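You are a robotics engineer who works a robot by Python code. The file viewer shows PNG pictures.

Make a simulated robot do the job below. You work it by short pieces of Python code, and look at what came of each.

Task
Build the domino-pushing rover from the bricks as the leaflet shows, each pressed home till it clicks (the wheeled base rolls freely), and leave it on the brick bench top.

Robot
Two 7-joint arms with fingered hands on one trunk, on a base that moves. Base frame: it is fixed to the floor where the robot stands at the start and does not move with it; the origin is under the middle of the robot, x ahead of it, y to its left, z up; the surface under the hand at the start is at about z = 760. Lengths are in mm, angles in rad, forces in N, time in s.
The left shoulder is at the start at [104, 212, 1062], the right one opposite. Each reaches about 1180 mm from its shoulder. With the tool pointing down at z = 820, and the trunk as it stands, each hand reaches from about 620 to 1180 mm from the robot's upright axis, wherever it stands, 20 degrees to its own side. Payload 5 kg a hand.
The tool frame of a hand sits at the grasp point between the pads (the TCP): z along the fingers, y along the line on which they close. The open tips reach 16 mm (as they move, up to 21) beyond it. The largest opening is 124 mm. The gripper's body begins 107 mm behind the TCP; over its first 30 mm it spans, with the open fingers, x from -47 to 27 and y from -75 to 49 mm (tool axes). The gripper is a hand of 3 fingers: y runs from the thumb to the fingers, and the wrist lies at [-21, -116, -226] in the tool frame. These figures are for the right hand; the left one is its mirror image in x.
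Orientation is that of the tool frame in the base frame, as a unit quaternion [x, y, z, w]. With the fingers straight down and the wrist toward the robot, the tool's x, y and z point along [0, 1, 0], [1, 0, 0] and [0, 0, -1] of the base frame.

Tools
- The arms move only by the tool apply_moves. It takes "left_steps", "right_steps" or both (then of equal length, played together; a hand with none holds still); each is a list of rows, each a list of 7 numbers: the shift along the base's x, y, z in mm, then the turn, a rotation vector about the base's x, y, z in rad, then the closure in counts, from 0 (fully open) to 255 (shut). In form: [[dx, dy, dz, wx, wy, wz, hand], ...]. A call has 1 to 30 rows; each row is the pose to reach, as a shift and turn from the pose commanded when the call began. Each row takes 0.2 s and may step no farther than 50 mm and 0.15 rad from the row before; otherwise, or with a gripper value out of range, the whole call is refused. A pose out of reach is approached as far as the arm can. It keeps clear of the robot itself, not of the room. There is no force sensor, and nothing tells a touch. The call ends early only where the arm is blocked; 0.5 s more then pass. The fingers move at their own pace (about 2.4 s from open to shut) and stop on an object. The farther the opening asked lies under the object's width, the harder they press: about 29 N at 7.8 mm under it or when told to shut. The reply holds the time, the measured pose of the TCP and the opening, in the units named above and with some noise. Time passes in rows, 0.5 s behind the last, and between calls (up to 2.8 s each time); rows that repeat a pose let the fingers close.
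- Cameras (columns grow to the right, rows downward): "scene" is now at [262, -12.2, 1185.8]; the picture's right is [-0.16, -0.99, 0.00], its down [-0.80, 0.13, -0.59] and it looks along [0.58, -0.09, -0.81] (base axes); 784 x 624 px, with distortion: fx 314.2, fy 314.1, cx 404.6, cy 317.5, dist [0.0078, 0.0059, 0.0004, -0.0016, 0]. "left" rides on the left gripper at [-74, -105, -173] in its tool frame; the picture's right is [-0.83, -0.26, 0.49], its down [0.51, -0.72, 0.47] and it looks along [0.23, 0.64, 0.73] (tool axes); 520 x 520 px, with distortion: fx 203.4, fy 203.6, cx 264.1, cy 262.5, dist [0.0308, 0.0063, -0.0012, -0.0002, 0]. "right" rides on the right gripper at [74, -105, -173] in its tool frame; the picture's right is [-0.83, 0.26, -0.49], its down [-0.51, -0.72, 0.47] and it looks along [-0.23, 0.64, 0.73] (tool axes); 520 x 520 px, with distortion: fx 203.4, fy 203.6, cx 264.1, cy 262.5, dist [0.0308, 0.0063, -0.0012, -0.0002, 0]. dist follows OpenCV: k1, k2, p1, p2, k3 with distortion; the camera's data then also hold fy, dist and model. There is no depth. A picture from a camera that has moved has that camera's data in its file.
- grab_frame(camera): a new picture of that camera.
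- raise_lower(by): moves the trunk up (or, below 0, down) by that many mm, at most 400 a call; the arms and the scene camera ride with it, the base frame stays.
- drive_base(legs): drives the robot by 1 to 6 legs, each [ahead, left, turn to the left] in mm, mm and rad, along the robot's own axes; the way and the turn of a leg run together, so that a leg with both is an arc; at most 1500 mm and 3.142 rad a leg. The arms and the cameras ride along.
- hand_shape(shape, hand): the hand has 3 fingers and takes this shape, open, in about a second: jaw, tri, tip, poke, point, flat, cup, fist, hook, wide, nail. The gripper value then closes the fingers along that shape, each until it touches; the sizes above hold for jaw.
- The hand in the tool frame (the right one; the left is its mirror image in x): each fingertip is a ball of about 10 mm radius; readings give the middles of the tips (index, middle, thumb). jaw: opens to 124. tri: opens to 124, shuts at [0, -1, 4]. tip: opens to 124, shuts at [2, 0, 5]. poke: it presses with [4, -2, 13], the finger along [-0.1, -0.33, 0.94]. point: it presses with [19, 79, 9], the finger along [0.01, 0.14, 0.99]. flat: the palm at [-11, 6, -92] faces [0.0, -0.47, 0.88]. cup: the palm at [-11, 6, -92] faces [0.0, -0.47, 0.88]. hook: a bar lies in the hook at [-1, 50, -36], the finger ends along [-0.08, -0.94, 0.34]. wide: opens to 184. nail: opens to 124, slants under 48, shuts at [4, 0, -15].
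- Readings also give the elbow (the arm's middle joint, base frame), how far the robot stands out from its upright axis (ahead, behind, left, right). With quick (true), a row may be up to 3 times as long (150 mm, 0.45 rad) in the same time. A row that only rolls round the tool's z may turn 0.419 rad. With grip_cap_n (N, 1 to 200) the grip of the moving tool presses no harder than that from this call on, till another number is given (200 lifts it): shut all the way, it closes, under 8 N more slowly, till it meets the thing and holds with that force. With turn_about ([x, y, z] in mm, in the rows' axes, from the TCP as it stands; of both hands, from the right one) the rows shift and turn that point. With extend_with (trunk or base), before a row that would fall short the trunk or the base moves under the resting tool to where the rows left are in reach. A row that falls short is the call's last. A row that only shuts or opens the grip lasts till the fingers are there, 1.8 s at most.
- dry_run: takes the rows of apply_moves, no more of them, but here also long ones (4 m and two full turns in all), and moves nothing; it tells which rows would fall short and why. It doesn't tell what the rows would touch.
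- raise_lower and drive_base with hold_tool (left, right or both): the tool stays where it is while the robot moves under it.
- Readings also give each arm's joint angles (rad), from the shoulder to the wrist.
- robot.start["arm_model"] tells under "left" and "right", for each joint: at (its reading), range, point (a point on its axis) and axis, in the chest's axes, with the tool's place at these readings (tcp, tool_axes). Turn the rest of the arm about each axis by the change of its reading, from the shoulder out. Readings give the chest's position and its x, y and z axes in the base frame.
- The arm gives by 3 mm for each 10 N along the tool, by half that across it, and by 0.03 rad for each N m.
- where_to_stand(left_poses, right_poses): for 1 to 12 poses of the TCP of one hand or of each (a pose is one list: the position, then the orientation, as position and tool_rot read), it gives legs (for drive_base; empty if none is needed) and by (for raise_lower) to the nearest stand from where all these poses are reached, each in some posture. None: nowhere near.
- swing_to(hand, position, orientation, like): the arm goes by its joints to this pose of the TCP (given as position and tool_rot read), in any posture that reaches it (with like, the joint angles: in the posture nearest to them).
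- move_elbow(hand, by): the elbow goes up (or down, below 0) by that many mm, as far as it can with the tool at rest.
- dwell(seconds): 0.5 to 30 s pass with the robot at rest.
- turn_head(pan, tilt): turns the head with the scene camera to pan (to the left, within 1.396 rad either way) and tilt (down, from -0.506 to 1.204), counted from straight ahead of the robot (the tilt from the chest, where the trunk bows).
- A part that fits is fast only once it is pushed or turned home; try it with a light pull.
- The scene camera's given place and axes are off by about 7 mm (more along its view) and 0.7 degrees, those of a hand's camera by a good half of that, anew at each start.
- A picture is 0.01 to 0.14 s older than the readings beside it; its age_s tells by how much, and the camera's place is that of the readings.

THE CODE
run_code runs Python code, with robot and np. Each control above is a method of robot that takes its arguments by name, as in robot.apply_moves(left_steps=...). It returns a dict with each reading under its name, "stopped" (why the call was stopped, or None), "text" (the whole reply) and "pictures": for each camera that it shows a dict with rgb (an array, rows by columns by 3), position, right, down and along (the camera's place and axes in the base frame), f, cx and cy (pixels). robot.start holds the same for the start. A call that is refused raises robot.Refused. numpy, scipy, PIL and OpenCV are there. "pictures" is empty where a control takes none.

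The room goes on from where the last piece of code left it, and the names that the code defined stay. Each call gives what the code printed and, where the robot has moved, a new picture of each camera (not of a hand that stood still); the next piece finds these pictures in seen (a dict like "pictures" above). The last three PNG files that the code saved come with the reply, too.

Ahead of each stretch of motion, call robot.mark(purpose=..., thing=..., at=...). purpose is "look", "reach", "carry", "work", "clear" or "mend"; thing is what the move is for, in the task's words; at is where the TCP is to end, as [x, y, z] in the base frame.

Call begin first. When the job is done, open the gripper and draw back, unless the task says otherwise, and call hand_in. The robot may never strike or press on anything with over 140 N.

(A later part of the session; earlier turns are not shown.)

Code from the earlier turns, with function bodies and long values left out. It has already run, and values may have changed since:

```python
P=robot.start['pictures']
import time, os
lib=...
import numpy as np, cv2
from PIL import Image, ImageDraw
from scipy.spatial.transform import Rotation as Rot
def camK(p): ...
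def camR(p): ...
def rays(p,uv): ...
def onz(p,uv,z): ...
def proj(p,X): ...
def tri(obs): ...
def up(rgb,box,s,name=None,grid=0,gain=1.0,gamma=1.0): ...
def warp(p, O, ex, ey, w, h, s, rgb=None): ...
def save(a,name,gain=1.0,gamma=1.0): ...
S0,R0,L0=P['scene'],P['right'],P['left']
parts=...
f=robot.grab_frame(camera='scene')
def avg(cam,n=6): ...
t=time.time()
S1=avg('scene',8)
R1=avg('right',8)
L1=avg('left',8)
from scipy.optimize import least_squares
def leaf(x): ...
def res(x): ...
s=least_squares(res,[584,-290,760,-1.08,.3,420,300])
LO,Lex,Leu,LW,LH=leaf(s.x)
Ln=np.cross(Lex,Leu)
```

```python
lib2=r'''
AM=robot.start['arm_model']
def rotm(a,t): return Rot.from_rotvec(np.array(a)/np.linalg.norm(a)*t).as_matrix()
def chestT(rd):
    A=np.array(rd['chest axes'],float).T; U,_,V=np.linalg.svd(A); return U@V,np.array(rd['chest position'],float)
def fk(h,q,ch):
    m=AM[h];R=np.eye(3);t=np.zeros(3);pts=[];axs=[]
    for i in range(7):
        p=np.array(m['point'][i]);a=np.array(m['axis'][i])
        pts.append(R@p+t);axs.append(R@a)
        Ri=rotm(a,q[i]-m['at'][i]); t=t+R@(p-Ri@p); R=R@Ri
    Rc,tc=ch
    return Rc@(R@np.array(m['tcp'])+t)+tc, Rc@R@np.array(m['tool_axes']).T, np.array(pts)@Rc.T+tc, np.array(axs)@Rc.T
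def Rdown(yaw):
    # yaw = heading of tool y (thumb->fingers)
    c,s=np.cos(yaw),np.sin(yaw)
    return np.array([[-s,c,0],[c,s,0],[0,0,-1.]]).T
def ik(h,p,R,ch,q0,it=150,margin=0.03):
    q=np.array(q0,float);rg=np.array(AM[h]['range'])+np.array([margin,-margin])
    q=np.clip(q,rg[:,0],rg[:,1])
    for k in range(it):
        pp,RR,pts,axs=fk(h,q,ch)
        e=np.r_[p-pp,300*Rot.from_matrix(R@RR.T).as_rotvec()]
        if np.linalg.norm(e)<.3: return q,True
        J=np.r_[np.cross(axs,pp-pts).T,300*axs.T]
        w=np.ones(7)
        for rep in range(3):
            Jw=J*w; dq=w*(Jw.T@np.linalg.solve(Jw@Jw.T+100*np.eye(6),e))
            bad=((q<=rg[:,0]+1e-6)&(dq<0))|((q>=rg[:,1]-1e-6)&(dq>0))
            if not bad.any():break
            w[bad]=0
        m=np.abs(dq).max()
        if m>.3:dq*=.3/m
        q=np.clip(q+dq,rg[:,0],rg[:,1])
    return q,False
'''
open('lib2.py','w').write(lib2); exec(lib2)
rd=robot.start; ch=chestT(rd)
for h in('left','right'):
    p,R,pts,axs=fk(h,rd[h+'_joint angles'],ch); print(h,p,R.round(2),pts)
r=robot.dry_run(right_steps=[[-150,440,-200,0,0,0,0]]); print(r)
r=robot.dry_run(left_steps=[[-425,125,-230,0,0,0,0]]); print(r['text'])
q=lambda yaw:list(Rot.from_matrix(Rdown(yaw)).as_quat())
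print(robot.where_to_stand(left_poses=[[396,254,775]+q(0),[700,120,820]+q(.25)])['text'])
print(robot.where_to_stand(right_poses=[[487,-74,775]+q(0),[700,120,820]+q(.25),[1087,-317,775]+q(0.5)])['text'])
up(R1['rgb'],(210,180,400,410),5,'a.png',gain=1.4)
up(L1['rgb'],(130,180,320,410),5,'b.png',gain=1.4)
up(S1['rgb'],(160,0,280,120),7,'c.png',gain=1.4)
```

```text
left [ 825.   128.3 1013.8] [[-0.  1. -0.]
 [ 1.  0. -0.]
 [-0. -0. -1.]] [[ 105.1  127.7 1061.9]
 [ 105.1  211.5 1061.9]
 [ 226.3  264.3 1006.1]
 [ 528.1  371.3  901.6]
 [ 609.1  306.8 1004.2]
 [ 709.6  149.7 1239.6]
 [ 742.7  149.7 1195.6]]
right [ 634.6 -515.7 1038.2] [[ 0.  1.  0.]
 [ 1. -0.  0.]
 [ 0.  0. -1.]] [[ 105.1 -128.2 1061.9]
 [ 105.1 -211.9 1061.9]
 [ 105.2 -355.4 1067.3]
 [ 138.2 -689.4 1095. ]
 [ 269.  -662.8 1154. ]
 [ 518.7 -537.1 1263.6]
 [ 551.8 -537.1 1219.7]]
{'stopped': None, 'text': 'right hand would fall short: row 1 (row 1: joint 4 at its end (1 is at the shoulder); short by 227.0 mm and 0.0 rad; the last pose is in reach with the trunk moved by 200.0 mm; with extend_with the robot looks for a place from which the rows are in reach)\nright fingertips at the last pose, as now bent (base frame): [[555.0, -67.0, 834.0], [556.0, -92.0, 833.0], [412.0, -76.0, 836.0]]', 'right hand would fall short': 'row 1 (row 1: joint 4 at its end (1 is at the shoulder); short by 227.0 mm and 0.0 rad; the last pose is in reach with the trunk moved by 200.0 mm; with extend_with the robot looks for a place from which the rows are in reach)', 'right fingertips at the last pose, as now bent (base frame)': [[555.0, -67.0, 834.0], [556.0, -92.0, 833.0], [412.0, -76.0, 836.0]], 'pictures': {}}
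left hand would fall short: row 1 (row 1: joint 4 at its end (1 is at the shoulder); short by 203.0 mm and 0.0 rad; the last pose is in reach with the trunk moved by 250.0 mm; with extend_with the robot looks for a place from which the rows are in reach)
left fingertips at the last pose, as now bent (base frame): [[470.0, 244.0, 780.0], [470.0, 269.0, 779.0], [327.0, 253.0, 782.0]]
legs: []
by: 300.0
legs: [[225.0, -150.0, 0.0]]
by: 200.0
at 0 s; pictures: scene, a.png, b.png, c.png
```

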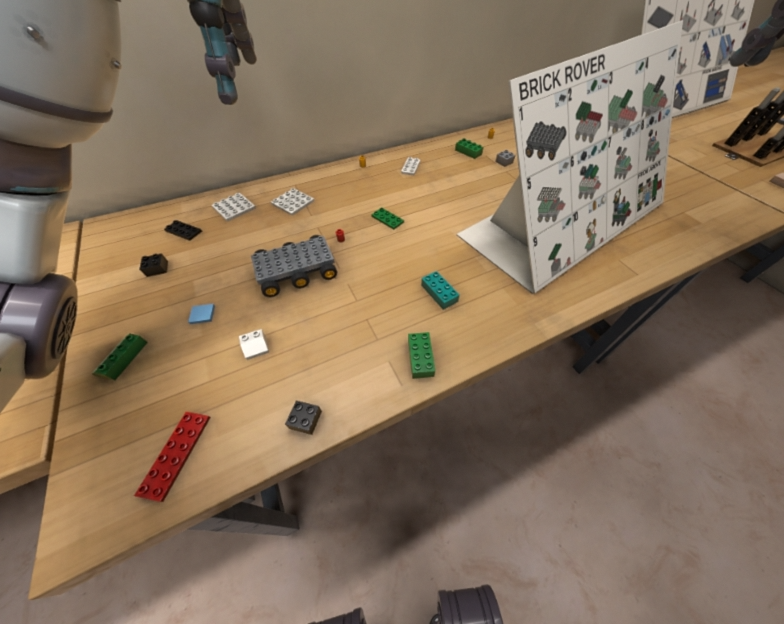

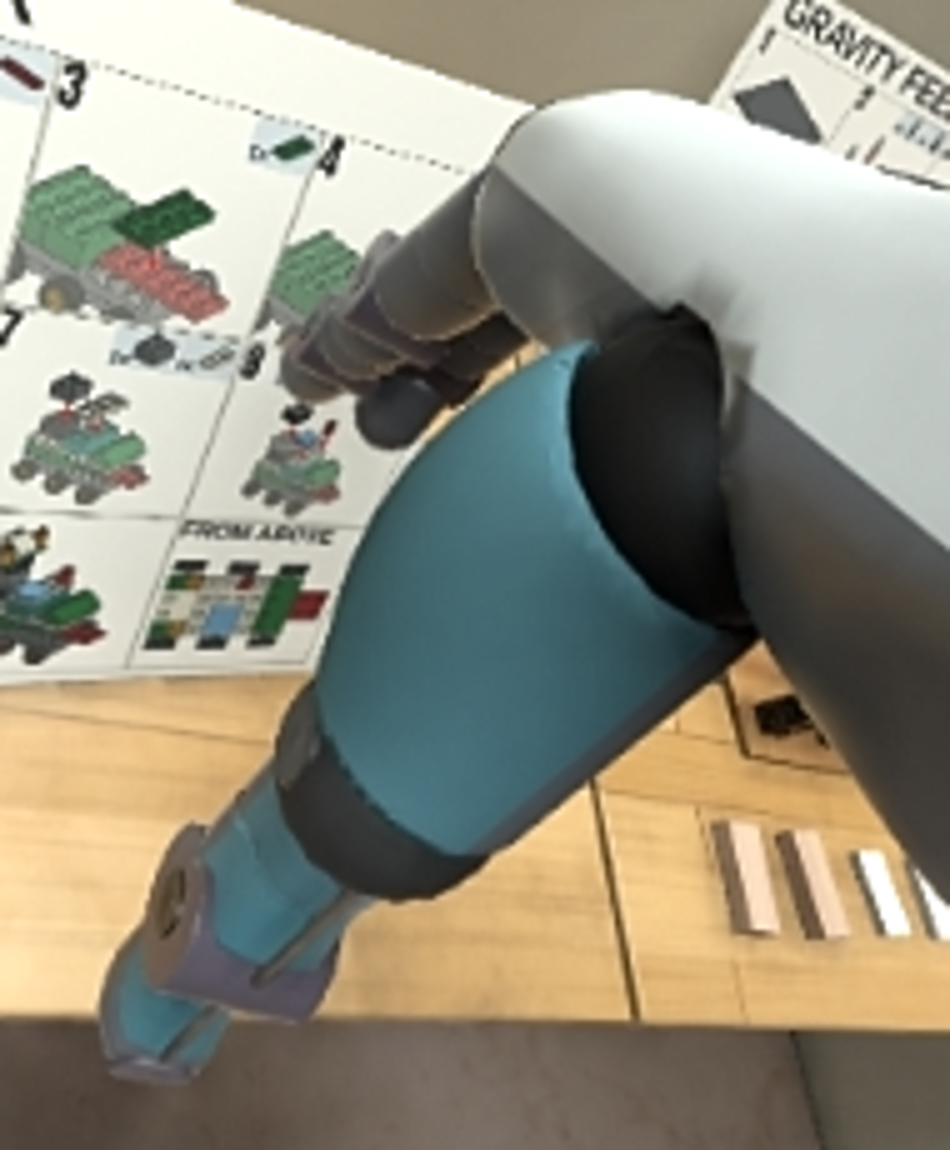

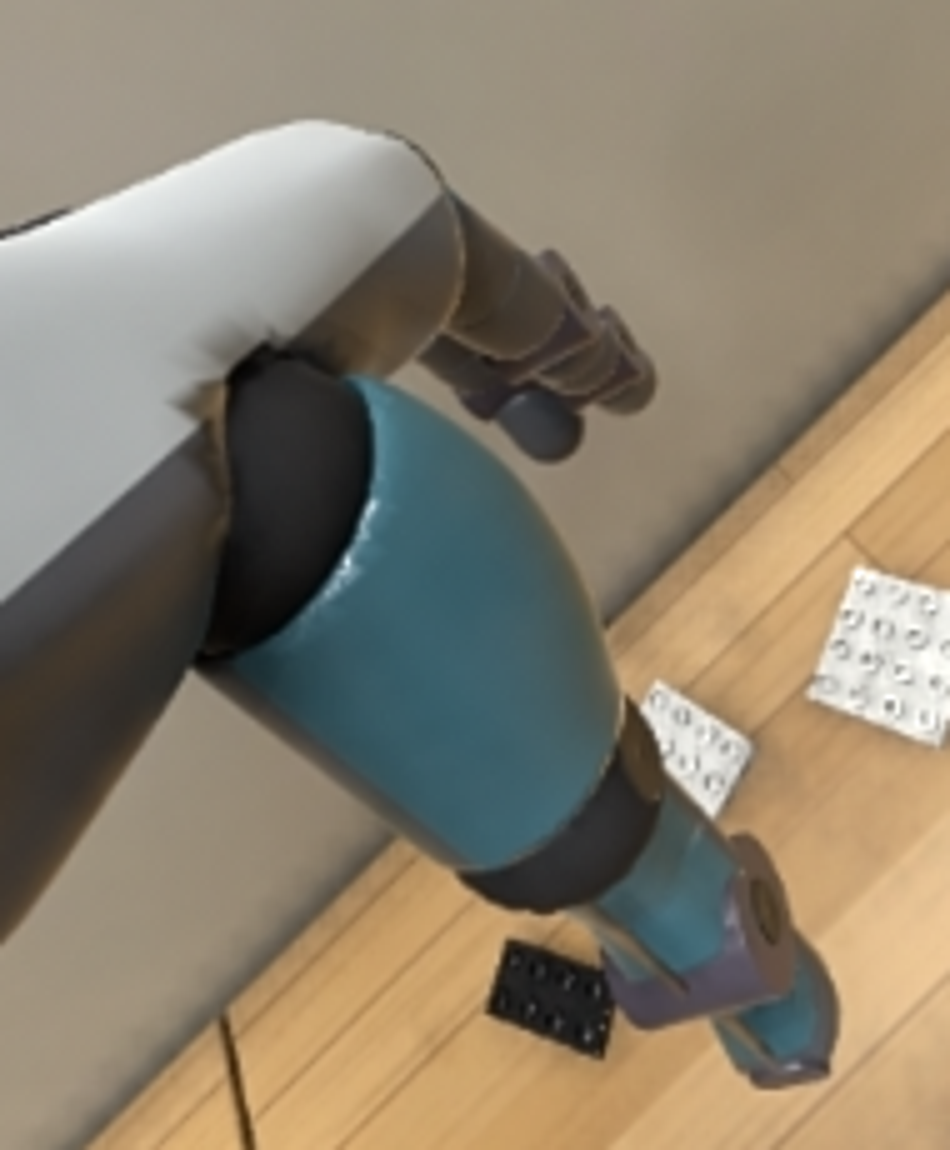

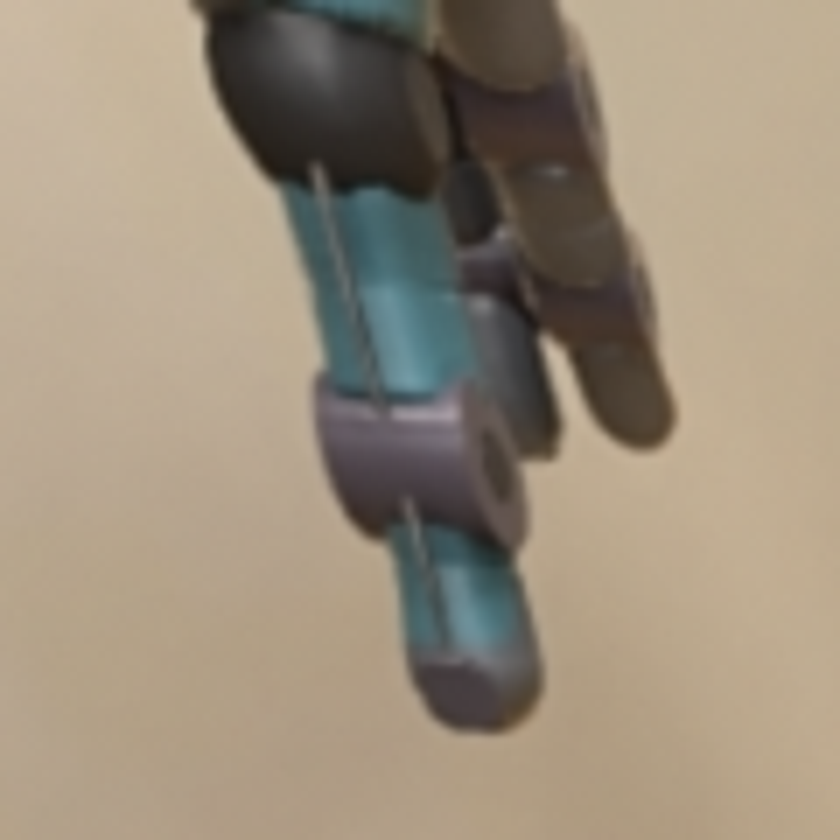

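```python
def toolR(rd,h): return Rot.from_quat(rd[h+'_tool_rot']).as_matrix()
CAMT={}
for h,pp in(('left',L0),('right',R0)):
    R=toolR(rd,h); CAMT[h]=(R.T@(pp['position']-np.array(rd[h+'_position'])), camR(pp)@R)
    print(h,CAMT[h][0],np.round(CAMT[h][1]*1000))
def camat(h,p,R):
    c=dict(R0); t,M=CAMT[h]; c['position']=p+R@t; W=M@R.T; c['right'],c['down'],c['along']=W; return c
mask=np.zeros((520,520),np.uint8)
cv2.fillPoly(mask,[np.array([(520,265),(400,220),(325,196),(285,218),(264,250),(270,266),(290,272),(272,300),(252,340),(228,385),(245,400),(285,364),(360,312),(400,362),(490,422),(520,520)])],1)
mask=cv2.dilate(mask,np.ones((9,9),np.uint8))
dm=cv2.distanceTransform(1-np.pad(mask,1,constant_values=1),cv2.DIST_L2,3)[1:-1,1:-1]
handpts=np.array([[9,71,4,12],[-16,72,5,12],[0,-72,2,12],[0,80,-40,18],[0,60,-85,30],[0,-70,-40,18],[0,-40,-90,30],[0,-20,-130,50],[0,-60,-170,50],[-21,-116,-226,60],[74,-105,-173,30]],float)
def score(x,A,B,verbose=False):
    p=x[:3];R=Rot.from_rotvec(x[3:]).as_matrix()@Rdown(0); c=camat('right',p,R)
    G=np.array([LO+Lex*a+Leu*b for a in A for b in B])
    if ((G-c['position'])@c['along']).min()<20: return 1e3
    uv=proj(c,G);da=proj(c,G+Lex)-uv;db=proj(c,G+Leu)-uv
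    sv=np.linalg.svd(np.stack([da,db],1),compute_uv=False)
    ui=np.clip(uv,0,519).astype(int)
    pen=np.sum(np.abs(uv-np.clip(uv,10,509)))*.02+np.sum(mask[ui[:,1],ui[:,0]])*.5
    H=p+handpts[:,:3]@R.T
    cl=np.minimum((H-LO)@Ln,H[:,2]-765)-handpts[:,3]
    pen+=max(0,40-cl.min())*.1
    if verbose: print('res',sv[:,1].min().round(2),sv[:,1].mean().round(2),sv[:,0].mean().round(2),'cl',cl.min(),'pen',pen)
    return -np.log(sv[:,1]).mean()-0.5*np.log(sv[:,1].min())+pen+0.12*np.sum(x[3:]**2)
from scipy.optimize import differential_evolution as de
np.set_printoptions(precision=2,suppress=True)
out=[]
for A,B in(((130,220,310,405),(20,100,180)),((225,310,405),(20,100,180)),((225,310,405),(20,100,180,250))):
    s=de(score,[(450,850),(-750,-300),(780,1100),(-1,1),(-1,1),(-1.5,1.5)],args=(A,B),maxiter=120,popsize=12,seed=1,tol=1e-3,polish=False)
    print(s.x); score(s.x,A,B,True); out.append(s.x)
    R=Rot.from_rotvec(s.x[3:]).as_matrix()@Rdown(0); print(ik('right',s.x[:3],R,ch,rd['right_joint angles']))
score(np.r_[rd['right_position'],0,0,0],(130,220,310,405),(20,100,180),True)
```

```text
left [ -75.  -104.7 -175.5] [[-830. -261.  493.]
 [ 507. -721.  472.]
 [ 232.  642.  731.]]
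right [  74.4 -105.1 -173.9] [[-829.  261. -495.]
 [-508. -722.  470.]
 [-235.  641.  731.]]
[ 691.42 -702.51  829.06    0.2    -0.11    0.28]
res 0.63 0.82 1.12 cl 40.10514614572401 pen 0.0
(array([-1.12,  1.49,  1.69,  1.75, -1.64,  0.69, -2.97]), False)
[ 711.93 -720.59  834.63    0.08   -0.22    0.05]
res 0.67 0.97 1.49 cl 39.999652841553576 pen 3.471584464236344e-05
(array([-1.12,  1.49,  1.68,  1.67, -1.67,  0.6 , -2.97]), False)
[ 784.78 -678.96  941.06    0.5    -0.5    -0.07]
res 0.7 0.9 1.32 cl 40.09897792336944 pen 0.0
(array([ 0.77,  1.27,  0.18,  1.49, -1.48,  0.75, -2.97]), False)
res 0.24 0.38 0.53 cl 108.1484102696719 pen 2.0
at 0 s; pictures: none, as the robot has not moved
```

```python
D=np.radians
def pose(x,y,z,yaw): return [x,y,z]+list(Rot.from_matrix(Rdown(D(yaw))).as_quat())
rov=[pose(690,165,810,14),pose(690,165,960,14),pose(715,70,820,14)]
tests={'g24b':[pose(1087,-317,775,-50)],'g24b+rov':[pose(1087,-317,775,-50),pose(690,165,810,-76),pose(690,165,880,-76)],'y2':[pose(1154,-400,775,-30)],'y2+rov':[pose(1154,-400,775,-30)]+rov,
'rov':rov,'w44':[pose(913,263,775,35),pose(916,138,775,-45)]+rov,'blackpl':[pose(847,350,775,55)]+rov,'gslope':[pose(555,368,775,-25)]+rov,'wslope':[pose(547,177,775,-75)]+rov,'dg22':[pose(420,99,775,-25)]+rov,'red':[pose(396,254,775,70)]+rov,'w24':[pose(1022,-149,775,-25)]+rov,'y1':[pose(1055,-28,775,0)]+rov,'g24a':[pose(487,-74,775,-3)]+rov,'teal':[pose(612,-130,775,20)]+rov,'gpl':[pose(823,-65,775,33)]+rov}
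for k,v in tests.items():
    print(k,'| L:',robot.where_to_stand(left_poses=v)['text'].replace('\n',' '),'| R:',robot.where_to_stand(right_poses=v)['text'].replace('\n',' '))
rng=np.random.default_rng(0)
def ikall(h,p,R,ch,n=25):
    rg=np.array(AM[h]['range']);o=[]
    for i in range(n):
        q,ok=ik(h,np.array(p,float),R,ch,rng.uniform(rg[:,0],rg[:,1]),it=80)
        if ok:o.append(q)
    return o
x=out[0];R=Rot.from_rotvec(x[3:]).as_matrix()@Rdown(0)
for qq in ikall('right',x[:3],R,ch): print(qq,fk('right',qq,ch)[2][3])
d=x[:3]-np.array(rd['right_position']);print(robot.dry_run(right_steps=[list(d)+list(x[3:])+[0]])['text'])
```

```text
g24b | L: legs: [[300.0, -75.0, 0.0]] by: 0.0 | R: legs: [[150.0, 0.0, 0.0]] by: 0.0
g24b+rov | L: legs: [[225.0, -225.0, 0.0]] by: 0.0 | R: legs: [[150.0, 0.0, 0.0]] by: -100.0
y2 | L: legs: [[300.0, -225.0, 0.0]] by: 0.0 | R: legs: [[225.0, 0.0, 0.0]] by: 0.0
y2+rov | L: legs: [[225.0, -450.0, 0.0]] by: 0.0 | R: legs: [[225.0, 0.0, 0.0]] by: 0.0
rov | L: legs: [] by: 0.0 | R: legs: [] by: 100.0
w44 | L: legs: [] by: 0.0 | R: legs: [[0.0, 0.0, 0.262]] by: -100.0
blackpl | L: legs: [] by: 0.0 | R: legs: [[0.0, 0.0, 0.262]] by: -100.0
gslope | L: legs: [] by: 0.0 | R: legs: [[0.0, 0.0, 0.262]] by: 100.0
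wslope | L: legs: [] by: 0.0 | R: legs: [[0.0, 75.0, 0.0]] by: 0.0
dg22 | L: legs: [] by: 200.0 | R: legs: [] by: 200.0
red | L: legs: [] by: 200.0 | R: legs: [] by: 100.0
w24 | L: legs: [[75.0, -75.0, 0.0]] by: -100.0 | R: legs: [[75.0, 75.0, 0.0]] by: 0.0
y1 | L: legs: [[75.0, -75.0, 0.0]] by: -100.0 | R: legs: [[150.0, 0.0, 0.0]] by: 0.0
g24a | L: legs: [] by: 0.0 | R: legs: [] by: 200.0
teal | L: legs: [] by: 0.0 | R: legs: [] by: 100.0
gpl | L: legs: [] by: 0.0 | R: legs: [] by: 100.0
[ 2.9   0.52  2.31  1.4  -1.76 -1.18 -1.95] [ 434.67 -471.49 1294.65]
[ 2.75  0.41  2.16  1.4  -1.54 -1.36 -1.96] [ 484.72 -430.14 1257.97]
[-0.41  1.57  0.99  1.4  -0.98  0.9   2.52] [ 139.83 -690.43 1058.81]
[ 1.17  0.74  0.6   1.4  -2.12  1.8   2.54] [ 300.33 -548.56  781.23]
[ 0.22  2.13 -0.37  1.4  -2.83 -0.69 -1.43] [ 236.85 -625.51 1266.26]
[-0.14  2.53 -0.72  1.4  -1.93 -1.05 -1.91] [ 393.3  -504.97 1309.36]
[ 0.38  1.89 -0.21  1.4   2.83 -0.69 -1.  ] [ 176.68 -668.75 1189.82]
[ 0.12  2.25 -0.47  1.4   0.63  0.76  1.51] [ 280.01 -593.31 1294.54]
[ 2.71  1.57 -2.12  1.4  -0.98  0.9   2.52] [ 139.79 -690.44 1058.73]
[ 0.65  1.44  0.1   1.4  -1.18  1.02  2.6 ] [ 140.39 -686.81 1003.37]
[2.74 0.41 2.16 1.4  1.6  1.37 1.18] [ 486.17 -428.93 1256.49]
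[ 1.38  1.57 -0.8   1.4   2.17 -0.89 -0.62] [ 139.91 -690.44 1060.3 ]
[-0.97  1.57  1.55  1.4   2.16 -0.9  -0.62] [ 139.84 -690.43 1059.42]
[2.58 0.32 2.   1.4  1.81 1.55 1.2 ] [ 525.44 -395.04 1203.18]
[-0.98  1.57  1.56  1.4   2.16 -0.9  -0.62] [ 139.85 -690.43 1059.43]
[ 2.63  1.57 -2.05  1.4  -0.98  0.9   2.52] [ 139.84 -690.44 1058.85]
right hand would fall short: row 1 (row 1: joint 7 at its end (1 is at the shoulder); short by 177.0 mm and 0.227 rad; another posture of the arm reaches the last pose; with extend_with the robot looks for a place from which the rows are in reach)
right fingertips at the last pose, as now bent (base frame): [[756.0, -675.0, 837.0], [764.0, -698.0, 832.0], [622.0, -722.0, 818.0]]
at 0 s; pictures: scene
```

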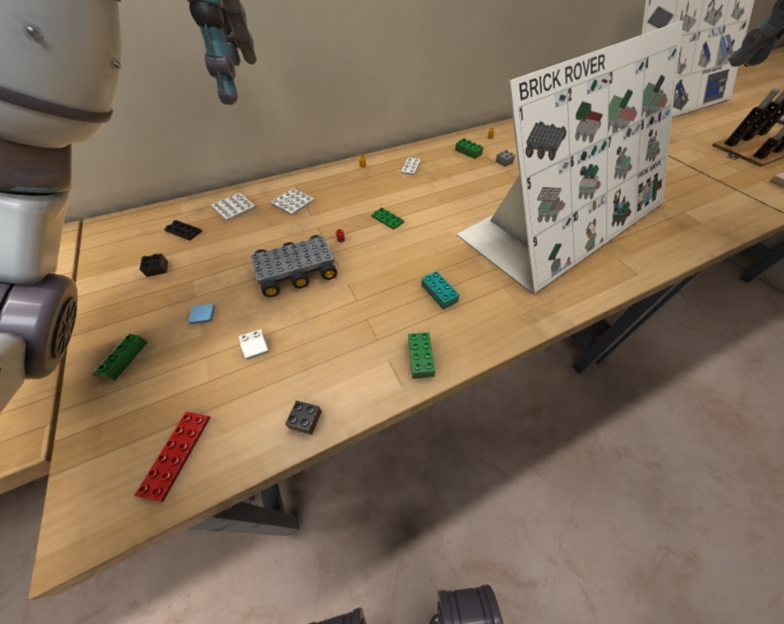

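```python
q0=np.array(rd['right_joint angles']); rg=np.array(AM['right']['range'])
def xfromq(q):
    p,R,pts,_=fk('right',q,ch); return np.r_[p,Rot.from_matrix(R@Rdown(0).T).as_rotvec()],pts
def sq(q,A,B):
    x,pts=xfromq(q)
    return score(x,A,B)+0.03*np.sum((q-q0)**2)+max(0,900-pts[3][2])*.01+max(0,130-(pts[5]-LO)@Ln)*.02
bd=list(zip(np.maximum(rg[:,0]+.08,q0-1.2),np.minimum(rg[:,1]-.08,q0+1.2)))
outq=[]
for A,B in(((130,220,310,405),(20,100,180)),((225,310,405),(20,100,180))):
    s=de(sq,bd,args=(A,B),maxiter=150,popsize=10,seed=2,tol=1e-3,polish=False)
    x,pts=xfromq(s.x); print(s.x,x,pts[3]); score(x,A,B,True); outq.append(x)
    d=x[:3]-np.array(rd['right_position']);print(robot.dry_run(right_steps=[list(d)+list(x[3:])+[0]])['text'])
# preview
tex=warp(R1,LO+Leu*LH,Lex,-Leu,LW,LH,2)
def preview(x):
    c=camat('right',x[:3],Rot.from_rotvec(x[3:]).as_matrix()@Rdown(0))
    U,V=np.meshgrid(np.arange(520),np.arange(520)); d=rays(c,np.c_[U.ravel(),V.ravel()])
    t=((LO-c['position'])@Ln)/(d@Ln); X=c['position']+d*t[:,None]-LO
    a=(X@Lex*2).reshape(520,520).astype(np.float32); b=((LH-X@Leu)*2).reshape(520,520).astype(np.float32); a[t.reshape(520,520)<0]=-9
    im=cv2.remap(tex,a,b,cv2.INTER_LINEAR); im[mask>0]*=.4; return im
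save(np.hstack([preview(x) for x in outq]),'a.png')
```

```text
[ 0.19  1.41  0.68  1.75 -1.46  1.59 -2.79] [ 548.76 -600.94  860.79    0.32    0.48   -0.15] [ 106.4  -687.99 1002.36]
res 0.49 0.79 1.29 cl 41.34381345540396 pen 0.006253036056176029
every row is in reach
right fingertips at the last pose, as now bent (base frame): [[611.0, -596.0, 827.0], [606.0, -620.0, 819.0], [484.0, -596.0, 894.0]]
[ 1.08  1.77 -0.67  1.74 -1.65  0.44 -2.81] [ 694.9  -691.21  838.24    0.02   -0.23   -0.11] [ 100.03 -685.07 1141.19]
res 0.59 0.99 1.59 cl 42.920788143658456 pen 0.012634001775431898
every row is in reach
right fingertips at the last pose, as now bent (base frame): [[765.0, -691.0, 852.0], [763.0, -716.0, 850.0], [625.0, -684.0, 821.0]]
at 0 s; pictures: scene, a.png
```

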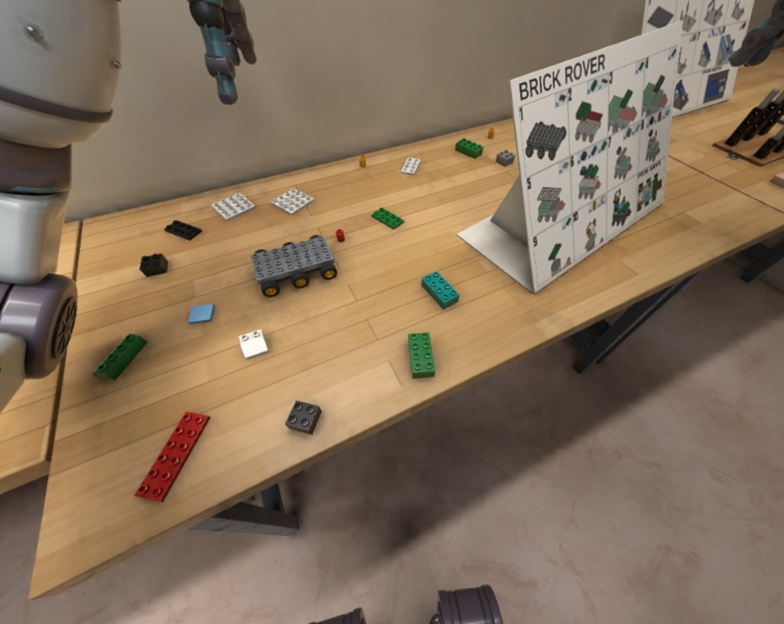

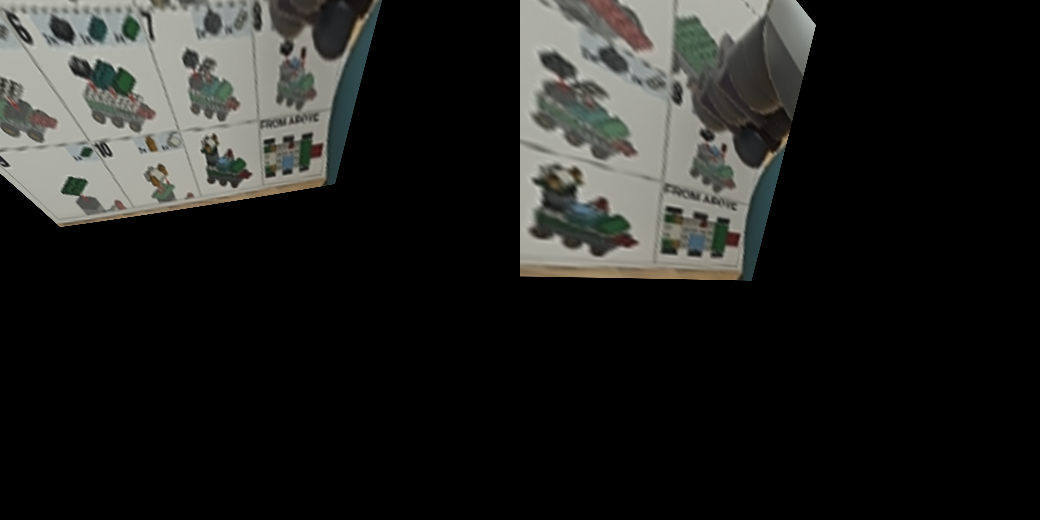

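```python
lib3=r'''
HIST=[]; CUR={'rd':robot.start}; GRIP={'left':0,'right':0}; CMD={}
def note(r):
    if 'left_position' in r: CUR['rd']=r; HIST.append(r)
    if r.get('stopped'): print('STOPPED:',r['stopped'])
    return r
def meas(h):
    rd=CUR['rd']; return np.array(rd[h+'_position'],float),Rot.from_quat(rd[h+'_tool_rot']).as_matrix()
def sync(h=None):
    for k in ([h] if h else ['left','right']): CMD[k]=meas(k)
def yawof(R): return np.degrees(np.arctan2(R[1,1],R[0,1]))
def mkrows(h,wps,step=35,astep=0.11,ease=True):
    # wps: list of (pos,R,grip[,step]); None keeps the value
    p0,R0_=CMD[h]; p,R,g=p0,R0_,GRIP[h]; rows=[]
    for k,w in enumerate(wps):
        p1=p if w[0] is None else np.array(w[0],float); R1_=R if w[1] is None else w[1]; g1=g if w[2] is None else w[2]
        st=w[3] if len(w)>3 else step
        rv=Rot.from_matrix(R1_@R.T).as_rotvec()
        n=int(max(1,np.ceil(np.linalg.norm(p1-p)/st-1e-6),np.ceil(np.linalg.norm(rv)/astep)))
        for i in range(1,n+1):
            s=i/n
            Ri=Rot.from_rotvec(rv*s).as_matrix()@R
            rows.append([float(v) for v in np.r_[p+(p1-p)*s-p0,Rot.from_matrix(Ri@R0_.T).as_rotvec()]]+[float(g+(g1-g)*s)])
        p,R,g=p1,R1_,g1
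    return rows,(p,R),g
def show(h):
    rd=CUR['rd'];p,R=meas(h)
    e=Rot.from_matrix(R@CMD[h][1].T).as_rotvec()
    print(h,'t',rd['t'],'pos',p,'err',p-CMD[h][0],'yaw %.1f'%yawof(R),'rerr(deg)',np.degrees(e),'w',rd[h+'_width'],'q',np.array(rd[h+'_joint angles']),'elb',rd[h+'_elbow'],'tips',rd[h+'_fingertips'])
def go(h,wps,dry=False,quiet=False,step=35,astep=0.11,**kw):
    rows,end,g=mkrows(h,wps,step,astep)
    if dry:
        r=robot.dry_run(**{h+'_steps':rows}); print(len(rows),r['text']); return r
    r=note(robot.apply_moves(**{h+'_steps':rows},**kw)); CMD[h]=end; GRIP[h]=g
    r['cmd']={k:(v[0].copy(),v[1].copy()) for k,v in CMD.items()}
    if not quiet: show(h)
    return r
'''
open('lib3.py','w').write(lib3); exec(lib3); sync()
x=outq[1]; pL=x[:3]; RL=Rot.from_rotvec(x[3:]).as_matrix()@Rdown(0)
robot.mark(purpose='look',thing='leaflet',at=[float(v) for v in pL])
pm=np.array([690,-650,945.]); Rm=Rot.from_rotvec(x[3:]*.6).as_matrix()@Rdown(0)
go('right',[(pm,Rm,0),(pL,RL,0)],dry=True)
r=go('right',[(pm,Rm,0)]); print(r['text']); RA=avg('right',4)
r=go('right',[(pL,RL,0)],step=28); RB=avg('right',6)
save(warp(RA,LO+Leu*(LH+10)-Lex*10,Lex,-Leu,LW+20,LH+20,3.3),'a.png',1.2)
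save(warp(RB,LO+Leu*(200)+Lex*190,Lex,-Leu,240,210,5.5),'b.png',1.2)
```

```text
9 every row is in reach
right fingertips at the last pose, as now bent (base frame): [[765.0, -691.0, 852.0], [763.0, -716.0, 850.0], [625.0, -684.0, 820.0]]
right t 1.5 pos [ 688.5 -652.4  945.5] err [-1.5 -2.4  0.5] yaw -3.8 rerr(deg) [0.06 0.23 0.05] w 123.7 q [ 0.59  1.38  0.43  1.77 -1.82  1.2  -2.94] elb [131.3, -687.2, 984.6] tips [[9.5, 70.7, 4.1], [-16.6, 72.1, 5.6], [-0.1, -72.1, 2.1]]
t: 1.5
left_position: [824.7, 129.7, 1013.3]
left_tool_rot: [0.707, 0.707, 0.0, 0.0]
left_width: 123.7
left_shape: jaw
left_fingertips: [[-8.5, 71.3, 4.1], [15.9, 70.7, 5.1], [-0.2, -71.3, 2.7]]
left_joint angles: [1.792, 0.377, -0.511, 1.787, 0.606, -2.011, 0.618]
left_elbow: [528.1, 371.1, 900.8]
right_position: [688.5, -652.4, 945.5]
right_tool_rot: [0.728, 0.682, 0.052, 0.043]
right_width: 123.7
right_shape: jaw
right_fingertips: [[9.5, 70.7, 4.1], [-16.6, 72.1, 5.6], [-0.1, -72.1, 2.1]]
right_joint angles: [0.595, 1.384, 0.433, 1.77, -1.824, 1.199, -2.944]
right_elbow: [131.3, -687.2, 984.6]
right joints allow a turn about the tool's z of: [6.283, 0.0]
trunk travel left (down, up): [-250.0, 313.0]
robot x, y, heading: [0.0, -0.7, -0.001]
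stands out: [920.0, 300.0, 460.0, 776.0]
chest position: [89.3, -0.3, 1074.0]
chest axes: [[0.7945, 0.0, -0.6072], [0.0, 1.0, 0.0001], [0.6072, 0.0, 0.7945]]
head pan, tilt: [-0.157, 0.946]
right t 3.0 pos [ 695.  -692.4  837.9] err [ 0.1  -1.19 -0.34] yaw -6.6 rerr(deg) [ 0.1  -0.02 -0.03] w 123.7 q [ 0.45  1.21  0.48  1.74 -1.96  1.   -3.01] elb [102.2, -664.2, 908.3] tips [[9.5, 70.7, 4.1], [-16.6, 72.1, 5.6], [-0.1, -72.1, 2.1]]
at 3 s; pictures: scene, right, a.png, b.png
```

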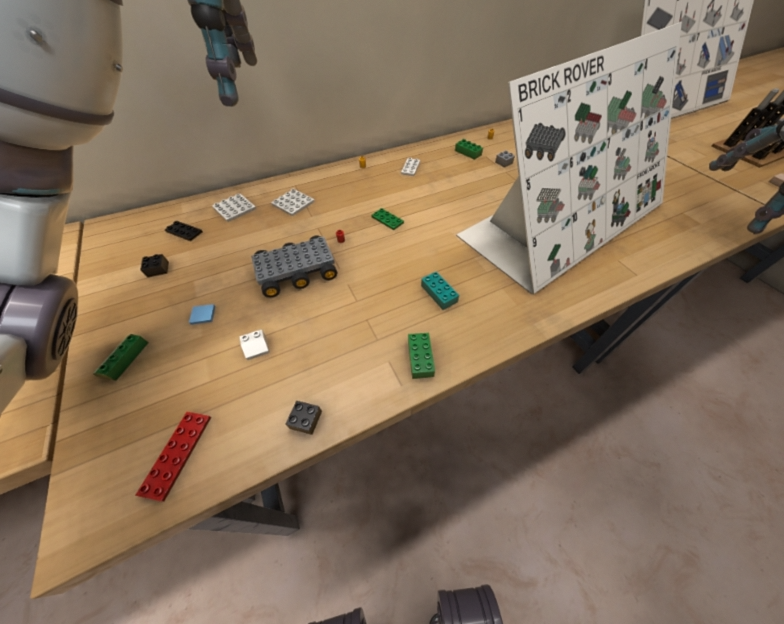

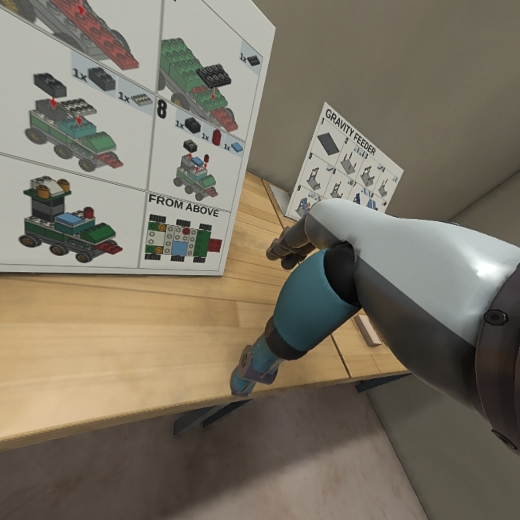

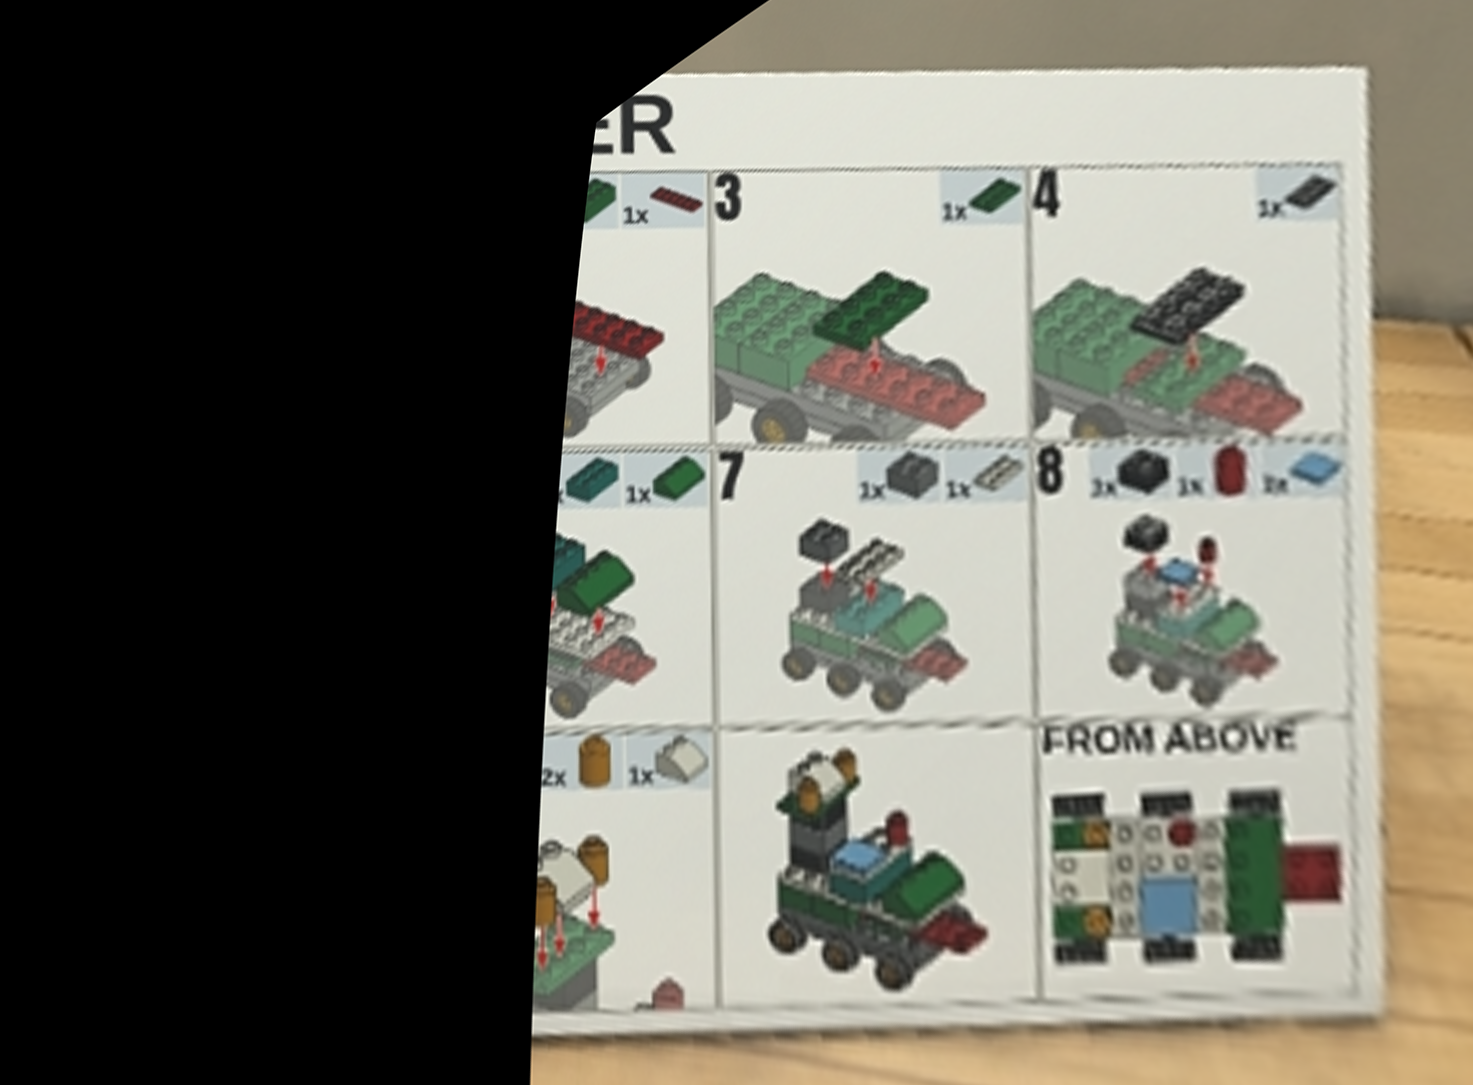

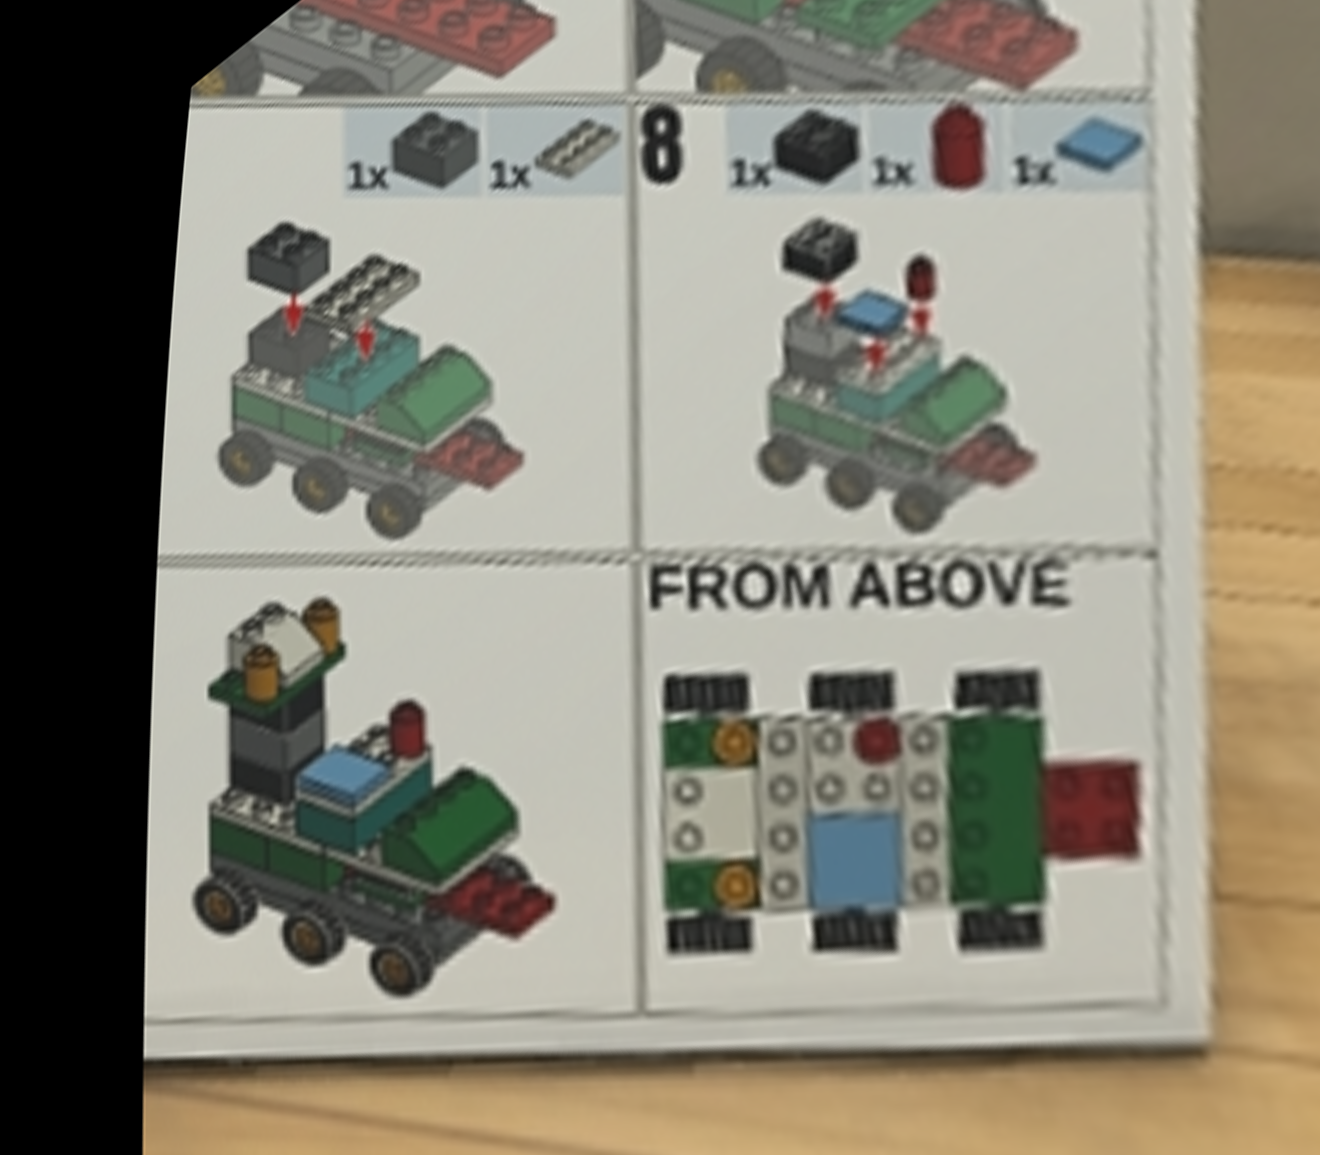

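```python
save(warp(RA,LO+Leu*(255)+Lex*200,Lex,-Leu,200,80,7),'a.png',1.25)
save(warp(RB,LO+Leu*(255)+Lex*300,Lex,-Leu,100,80,10),'b.png',1.25)
save(warp(R1,LO+Leu*(275)+Lex*0,Lex,-Leu,205,180,6.5),'c.png',1.25)
```

```text
at 3 s; pictures: a.png, b.png, c.png
```

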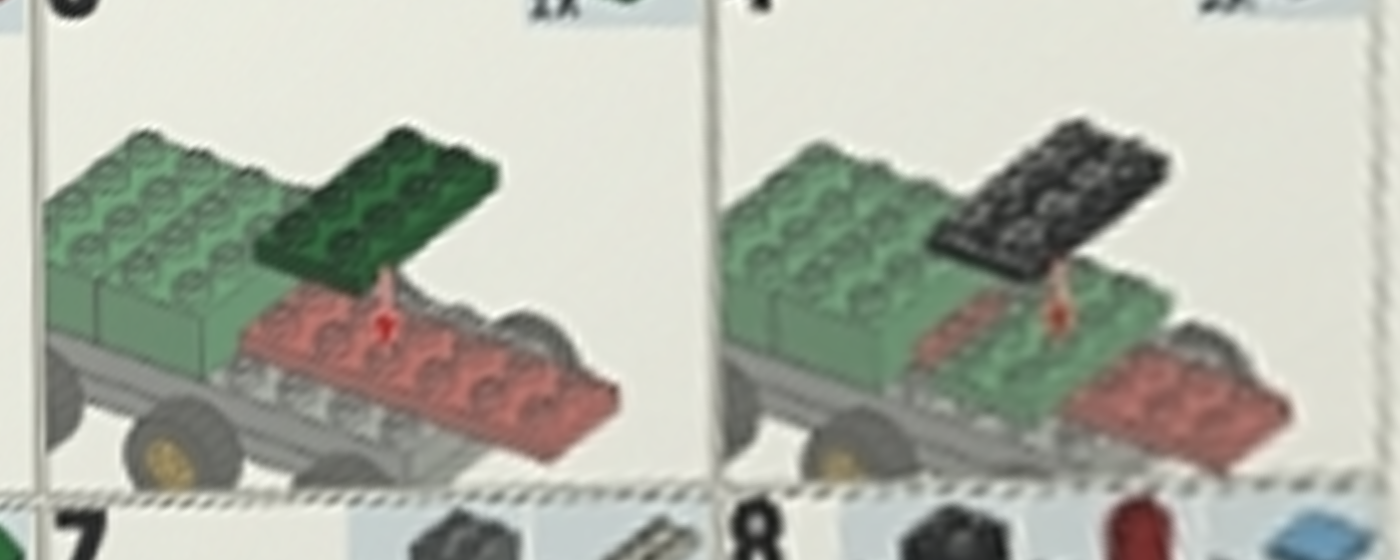

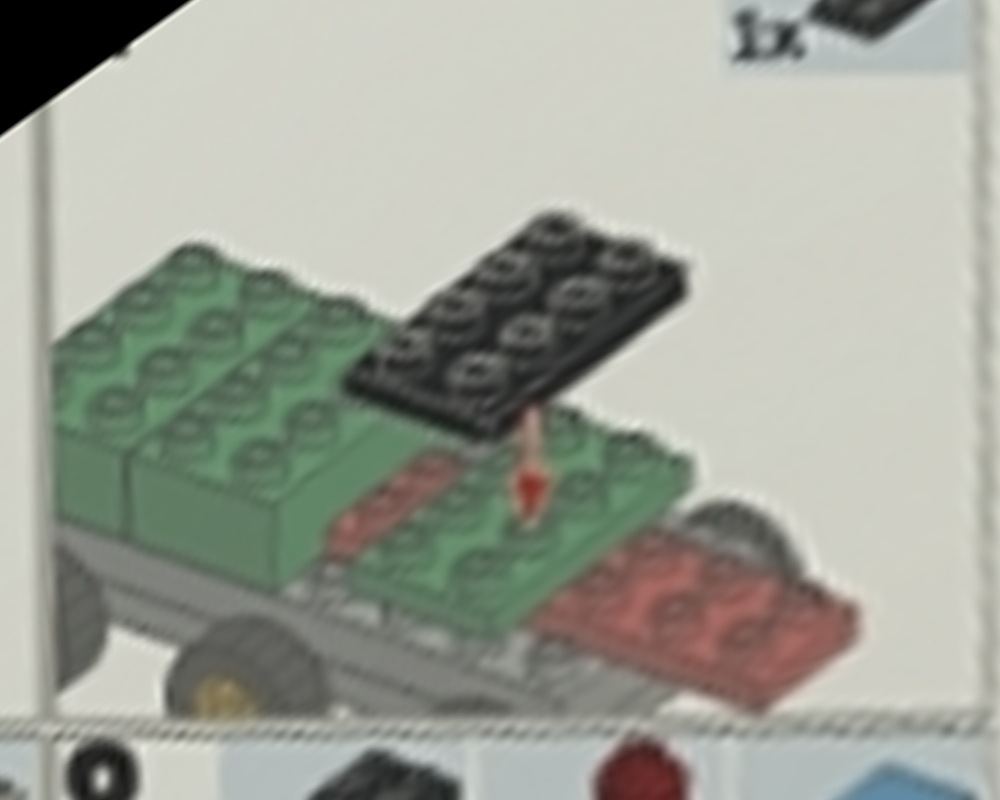

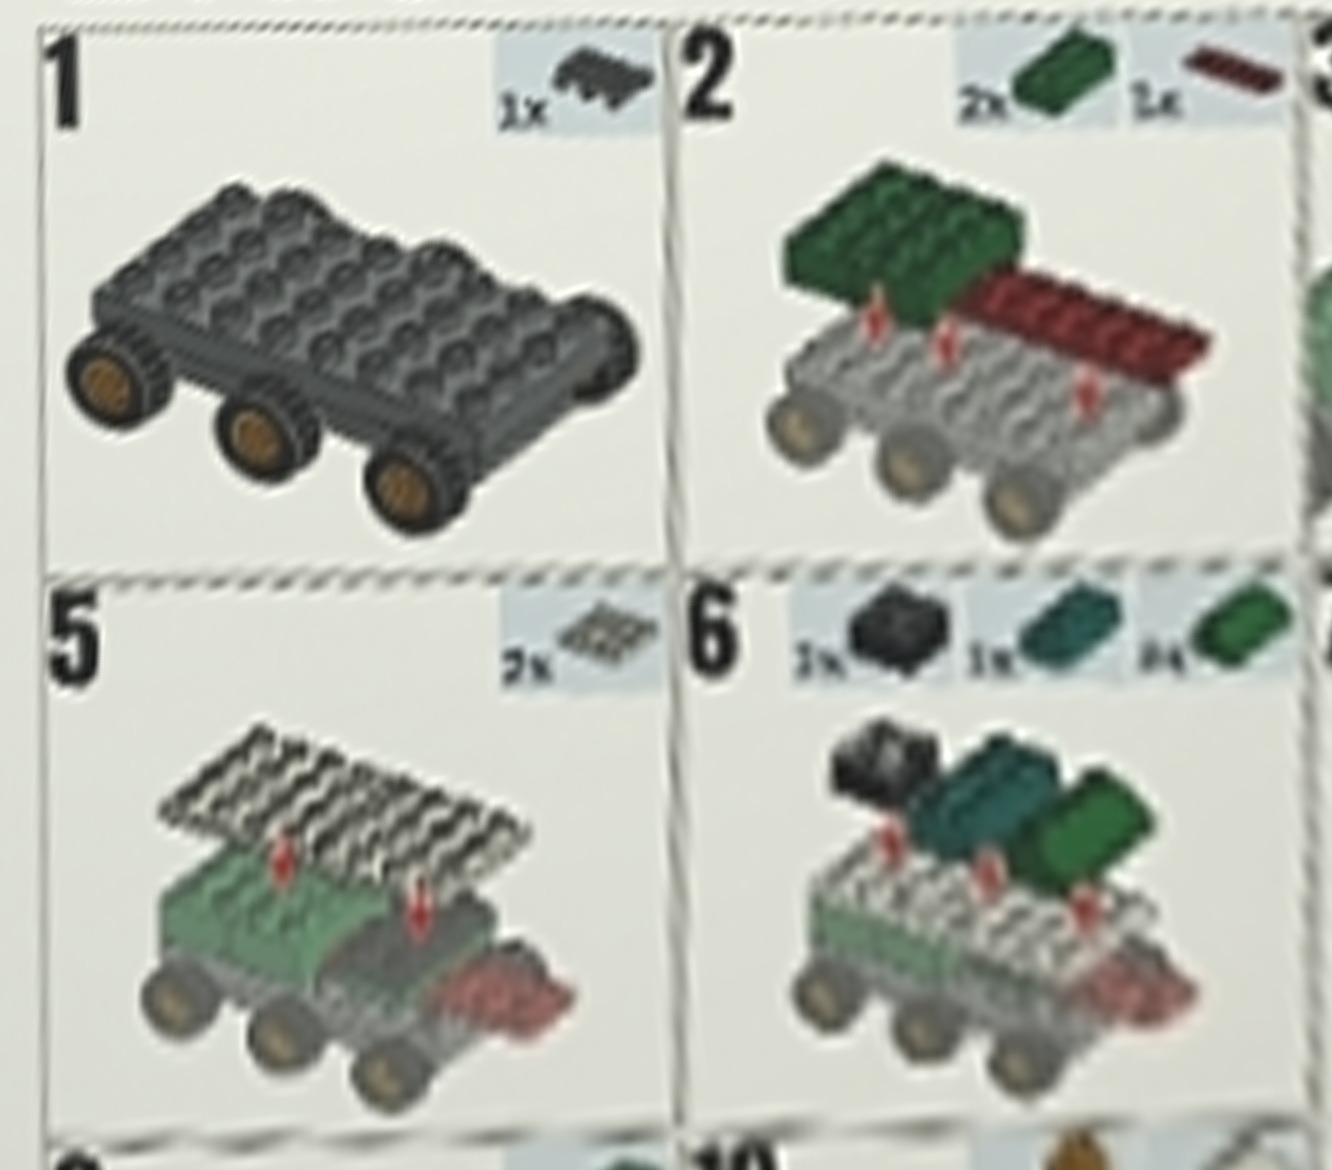

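```python
import shutil, importlib.util
print(shutil.which('gcc'),shutil.which('cc'),[m for m in('numba','torch','jax','skimage','matplotlib') if importlib.util.find_spec(m)],os.cpu_count(),cv2.__version__)
up(L1['rgb'],(310,340,460,510),7,'a.png',grid=20,gain=1.2)
up(S1['rgb'],(125,390,335,510),6,'b.png',grid=20,gain=1.2)
up(S1['rgb'],(235,220,355,305),10,'c.png',grid=20,gain=1.2)
```

```text
None None [] 2 4.12.0
at 3 s; pictures: a.png, b.png, c.png
```

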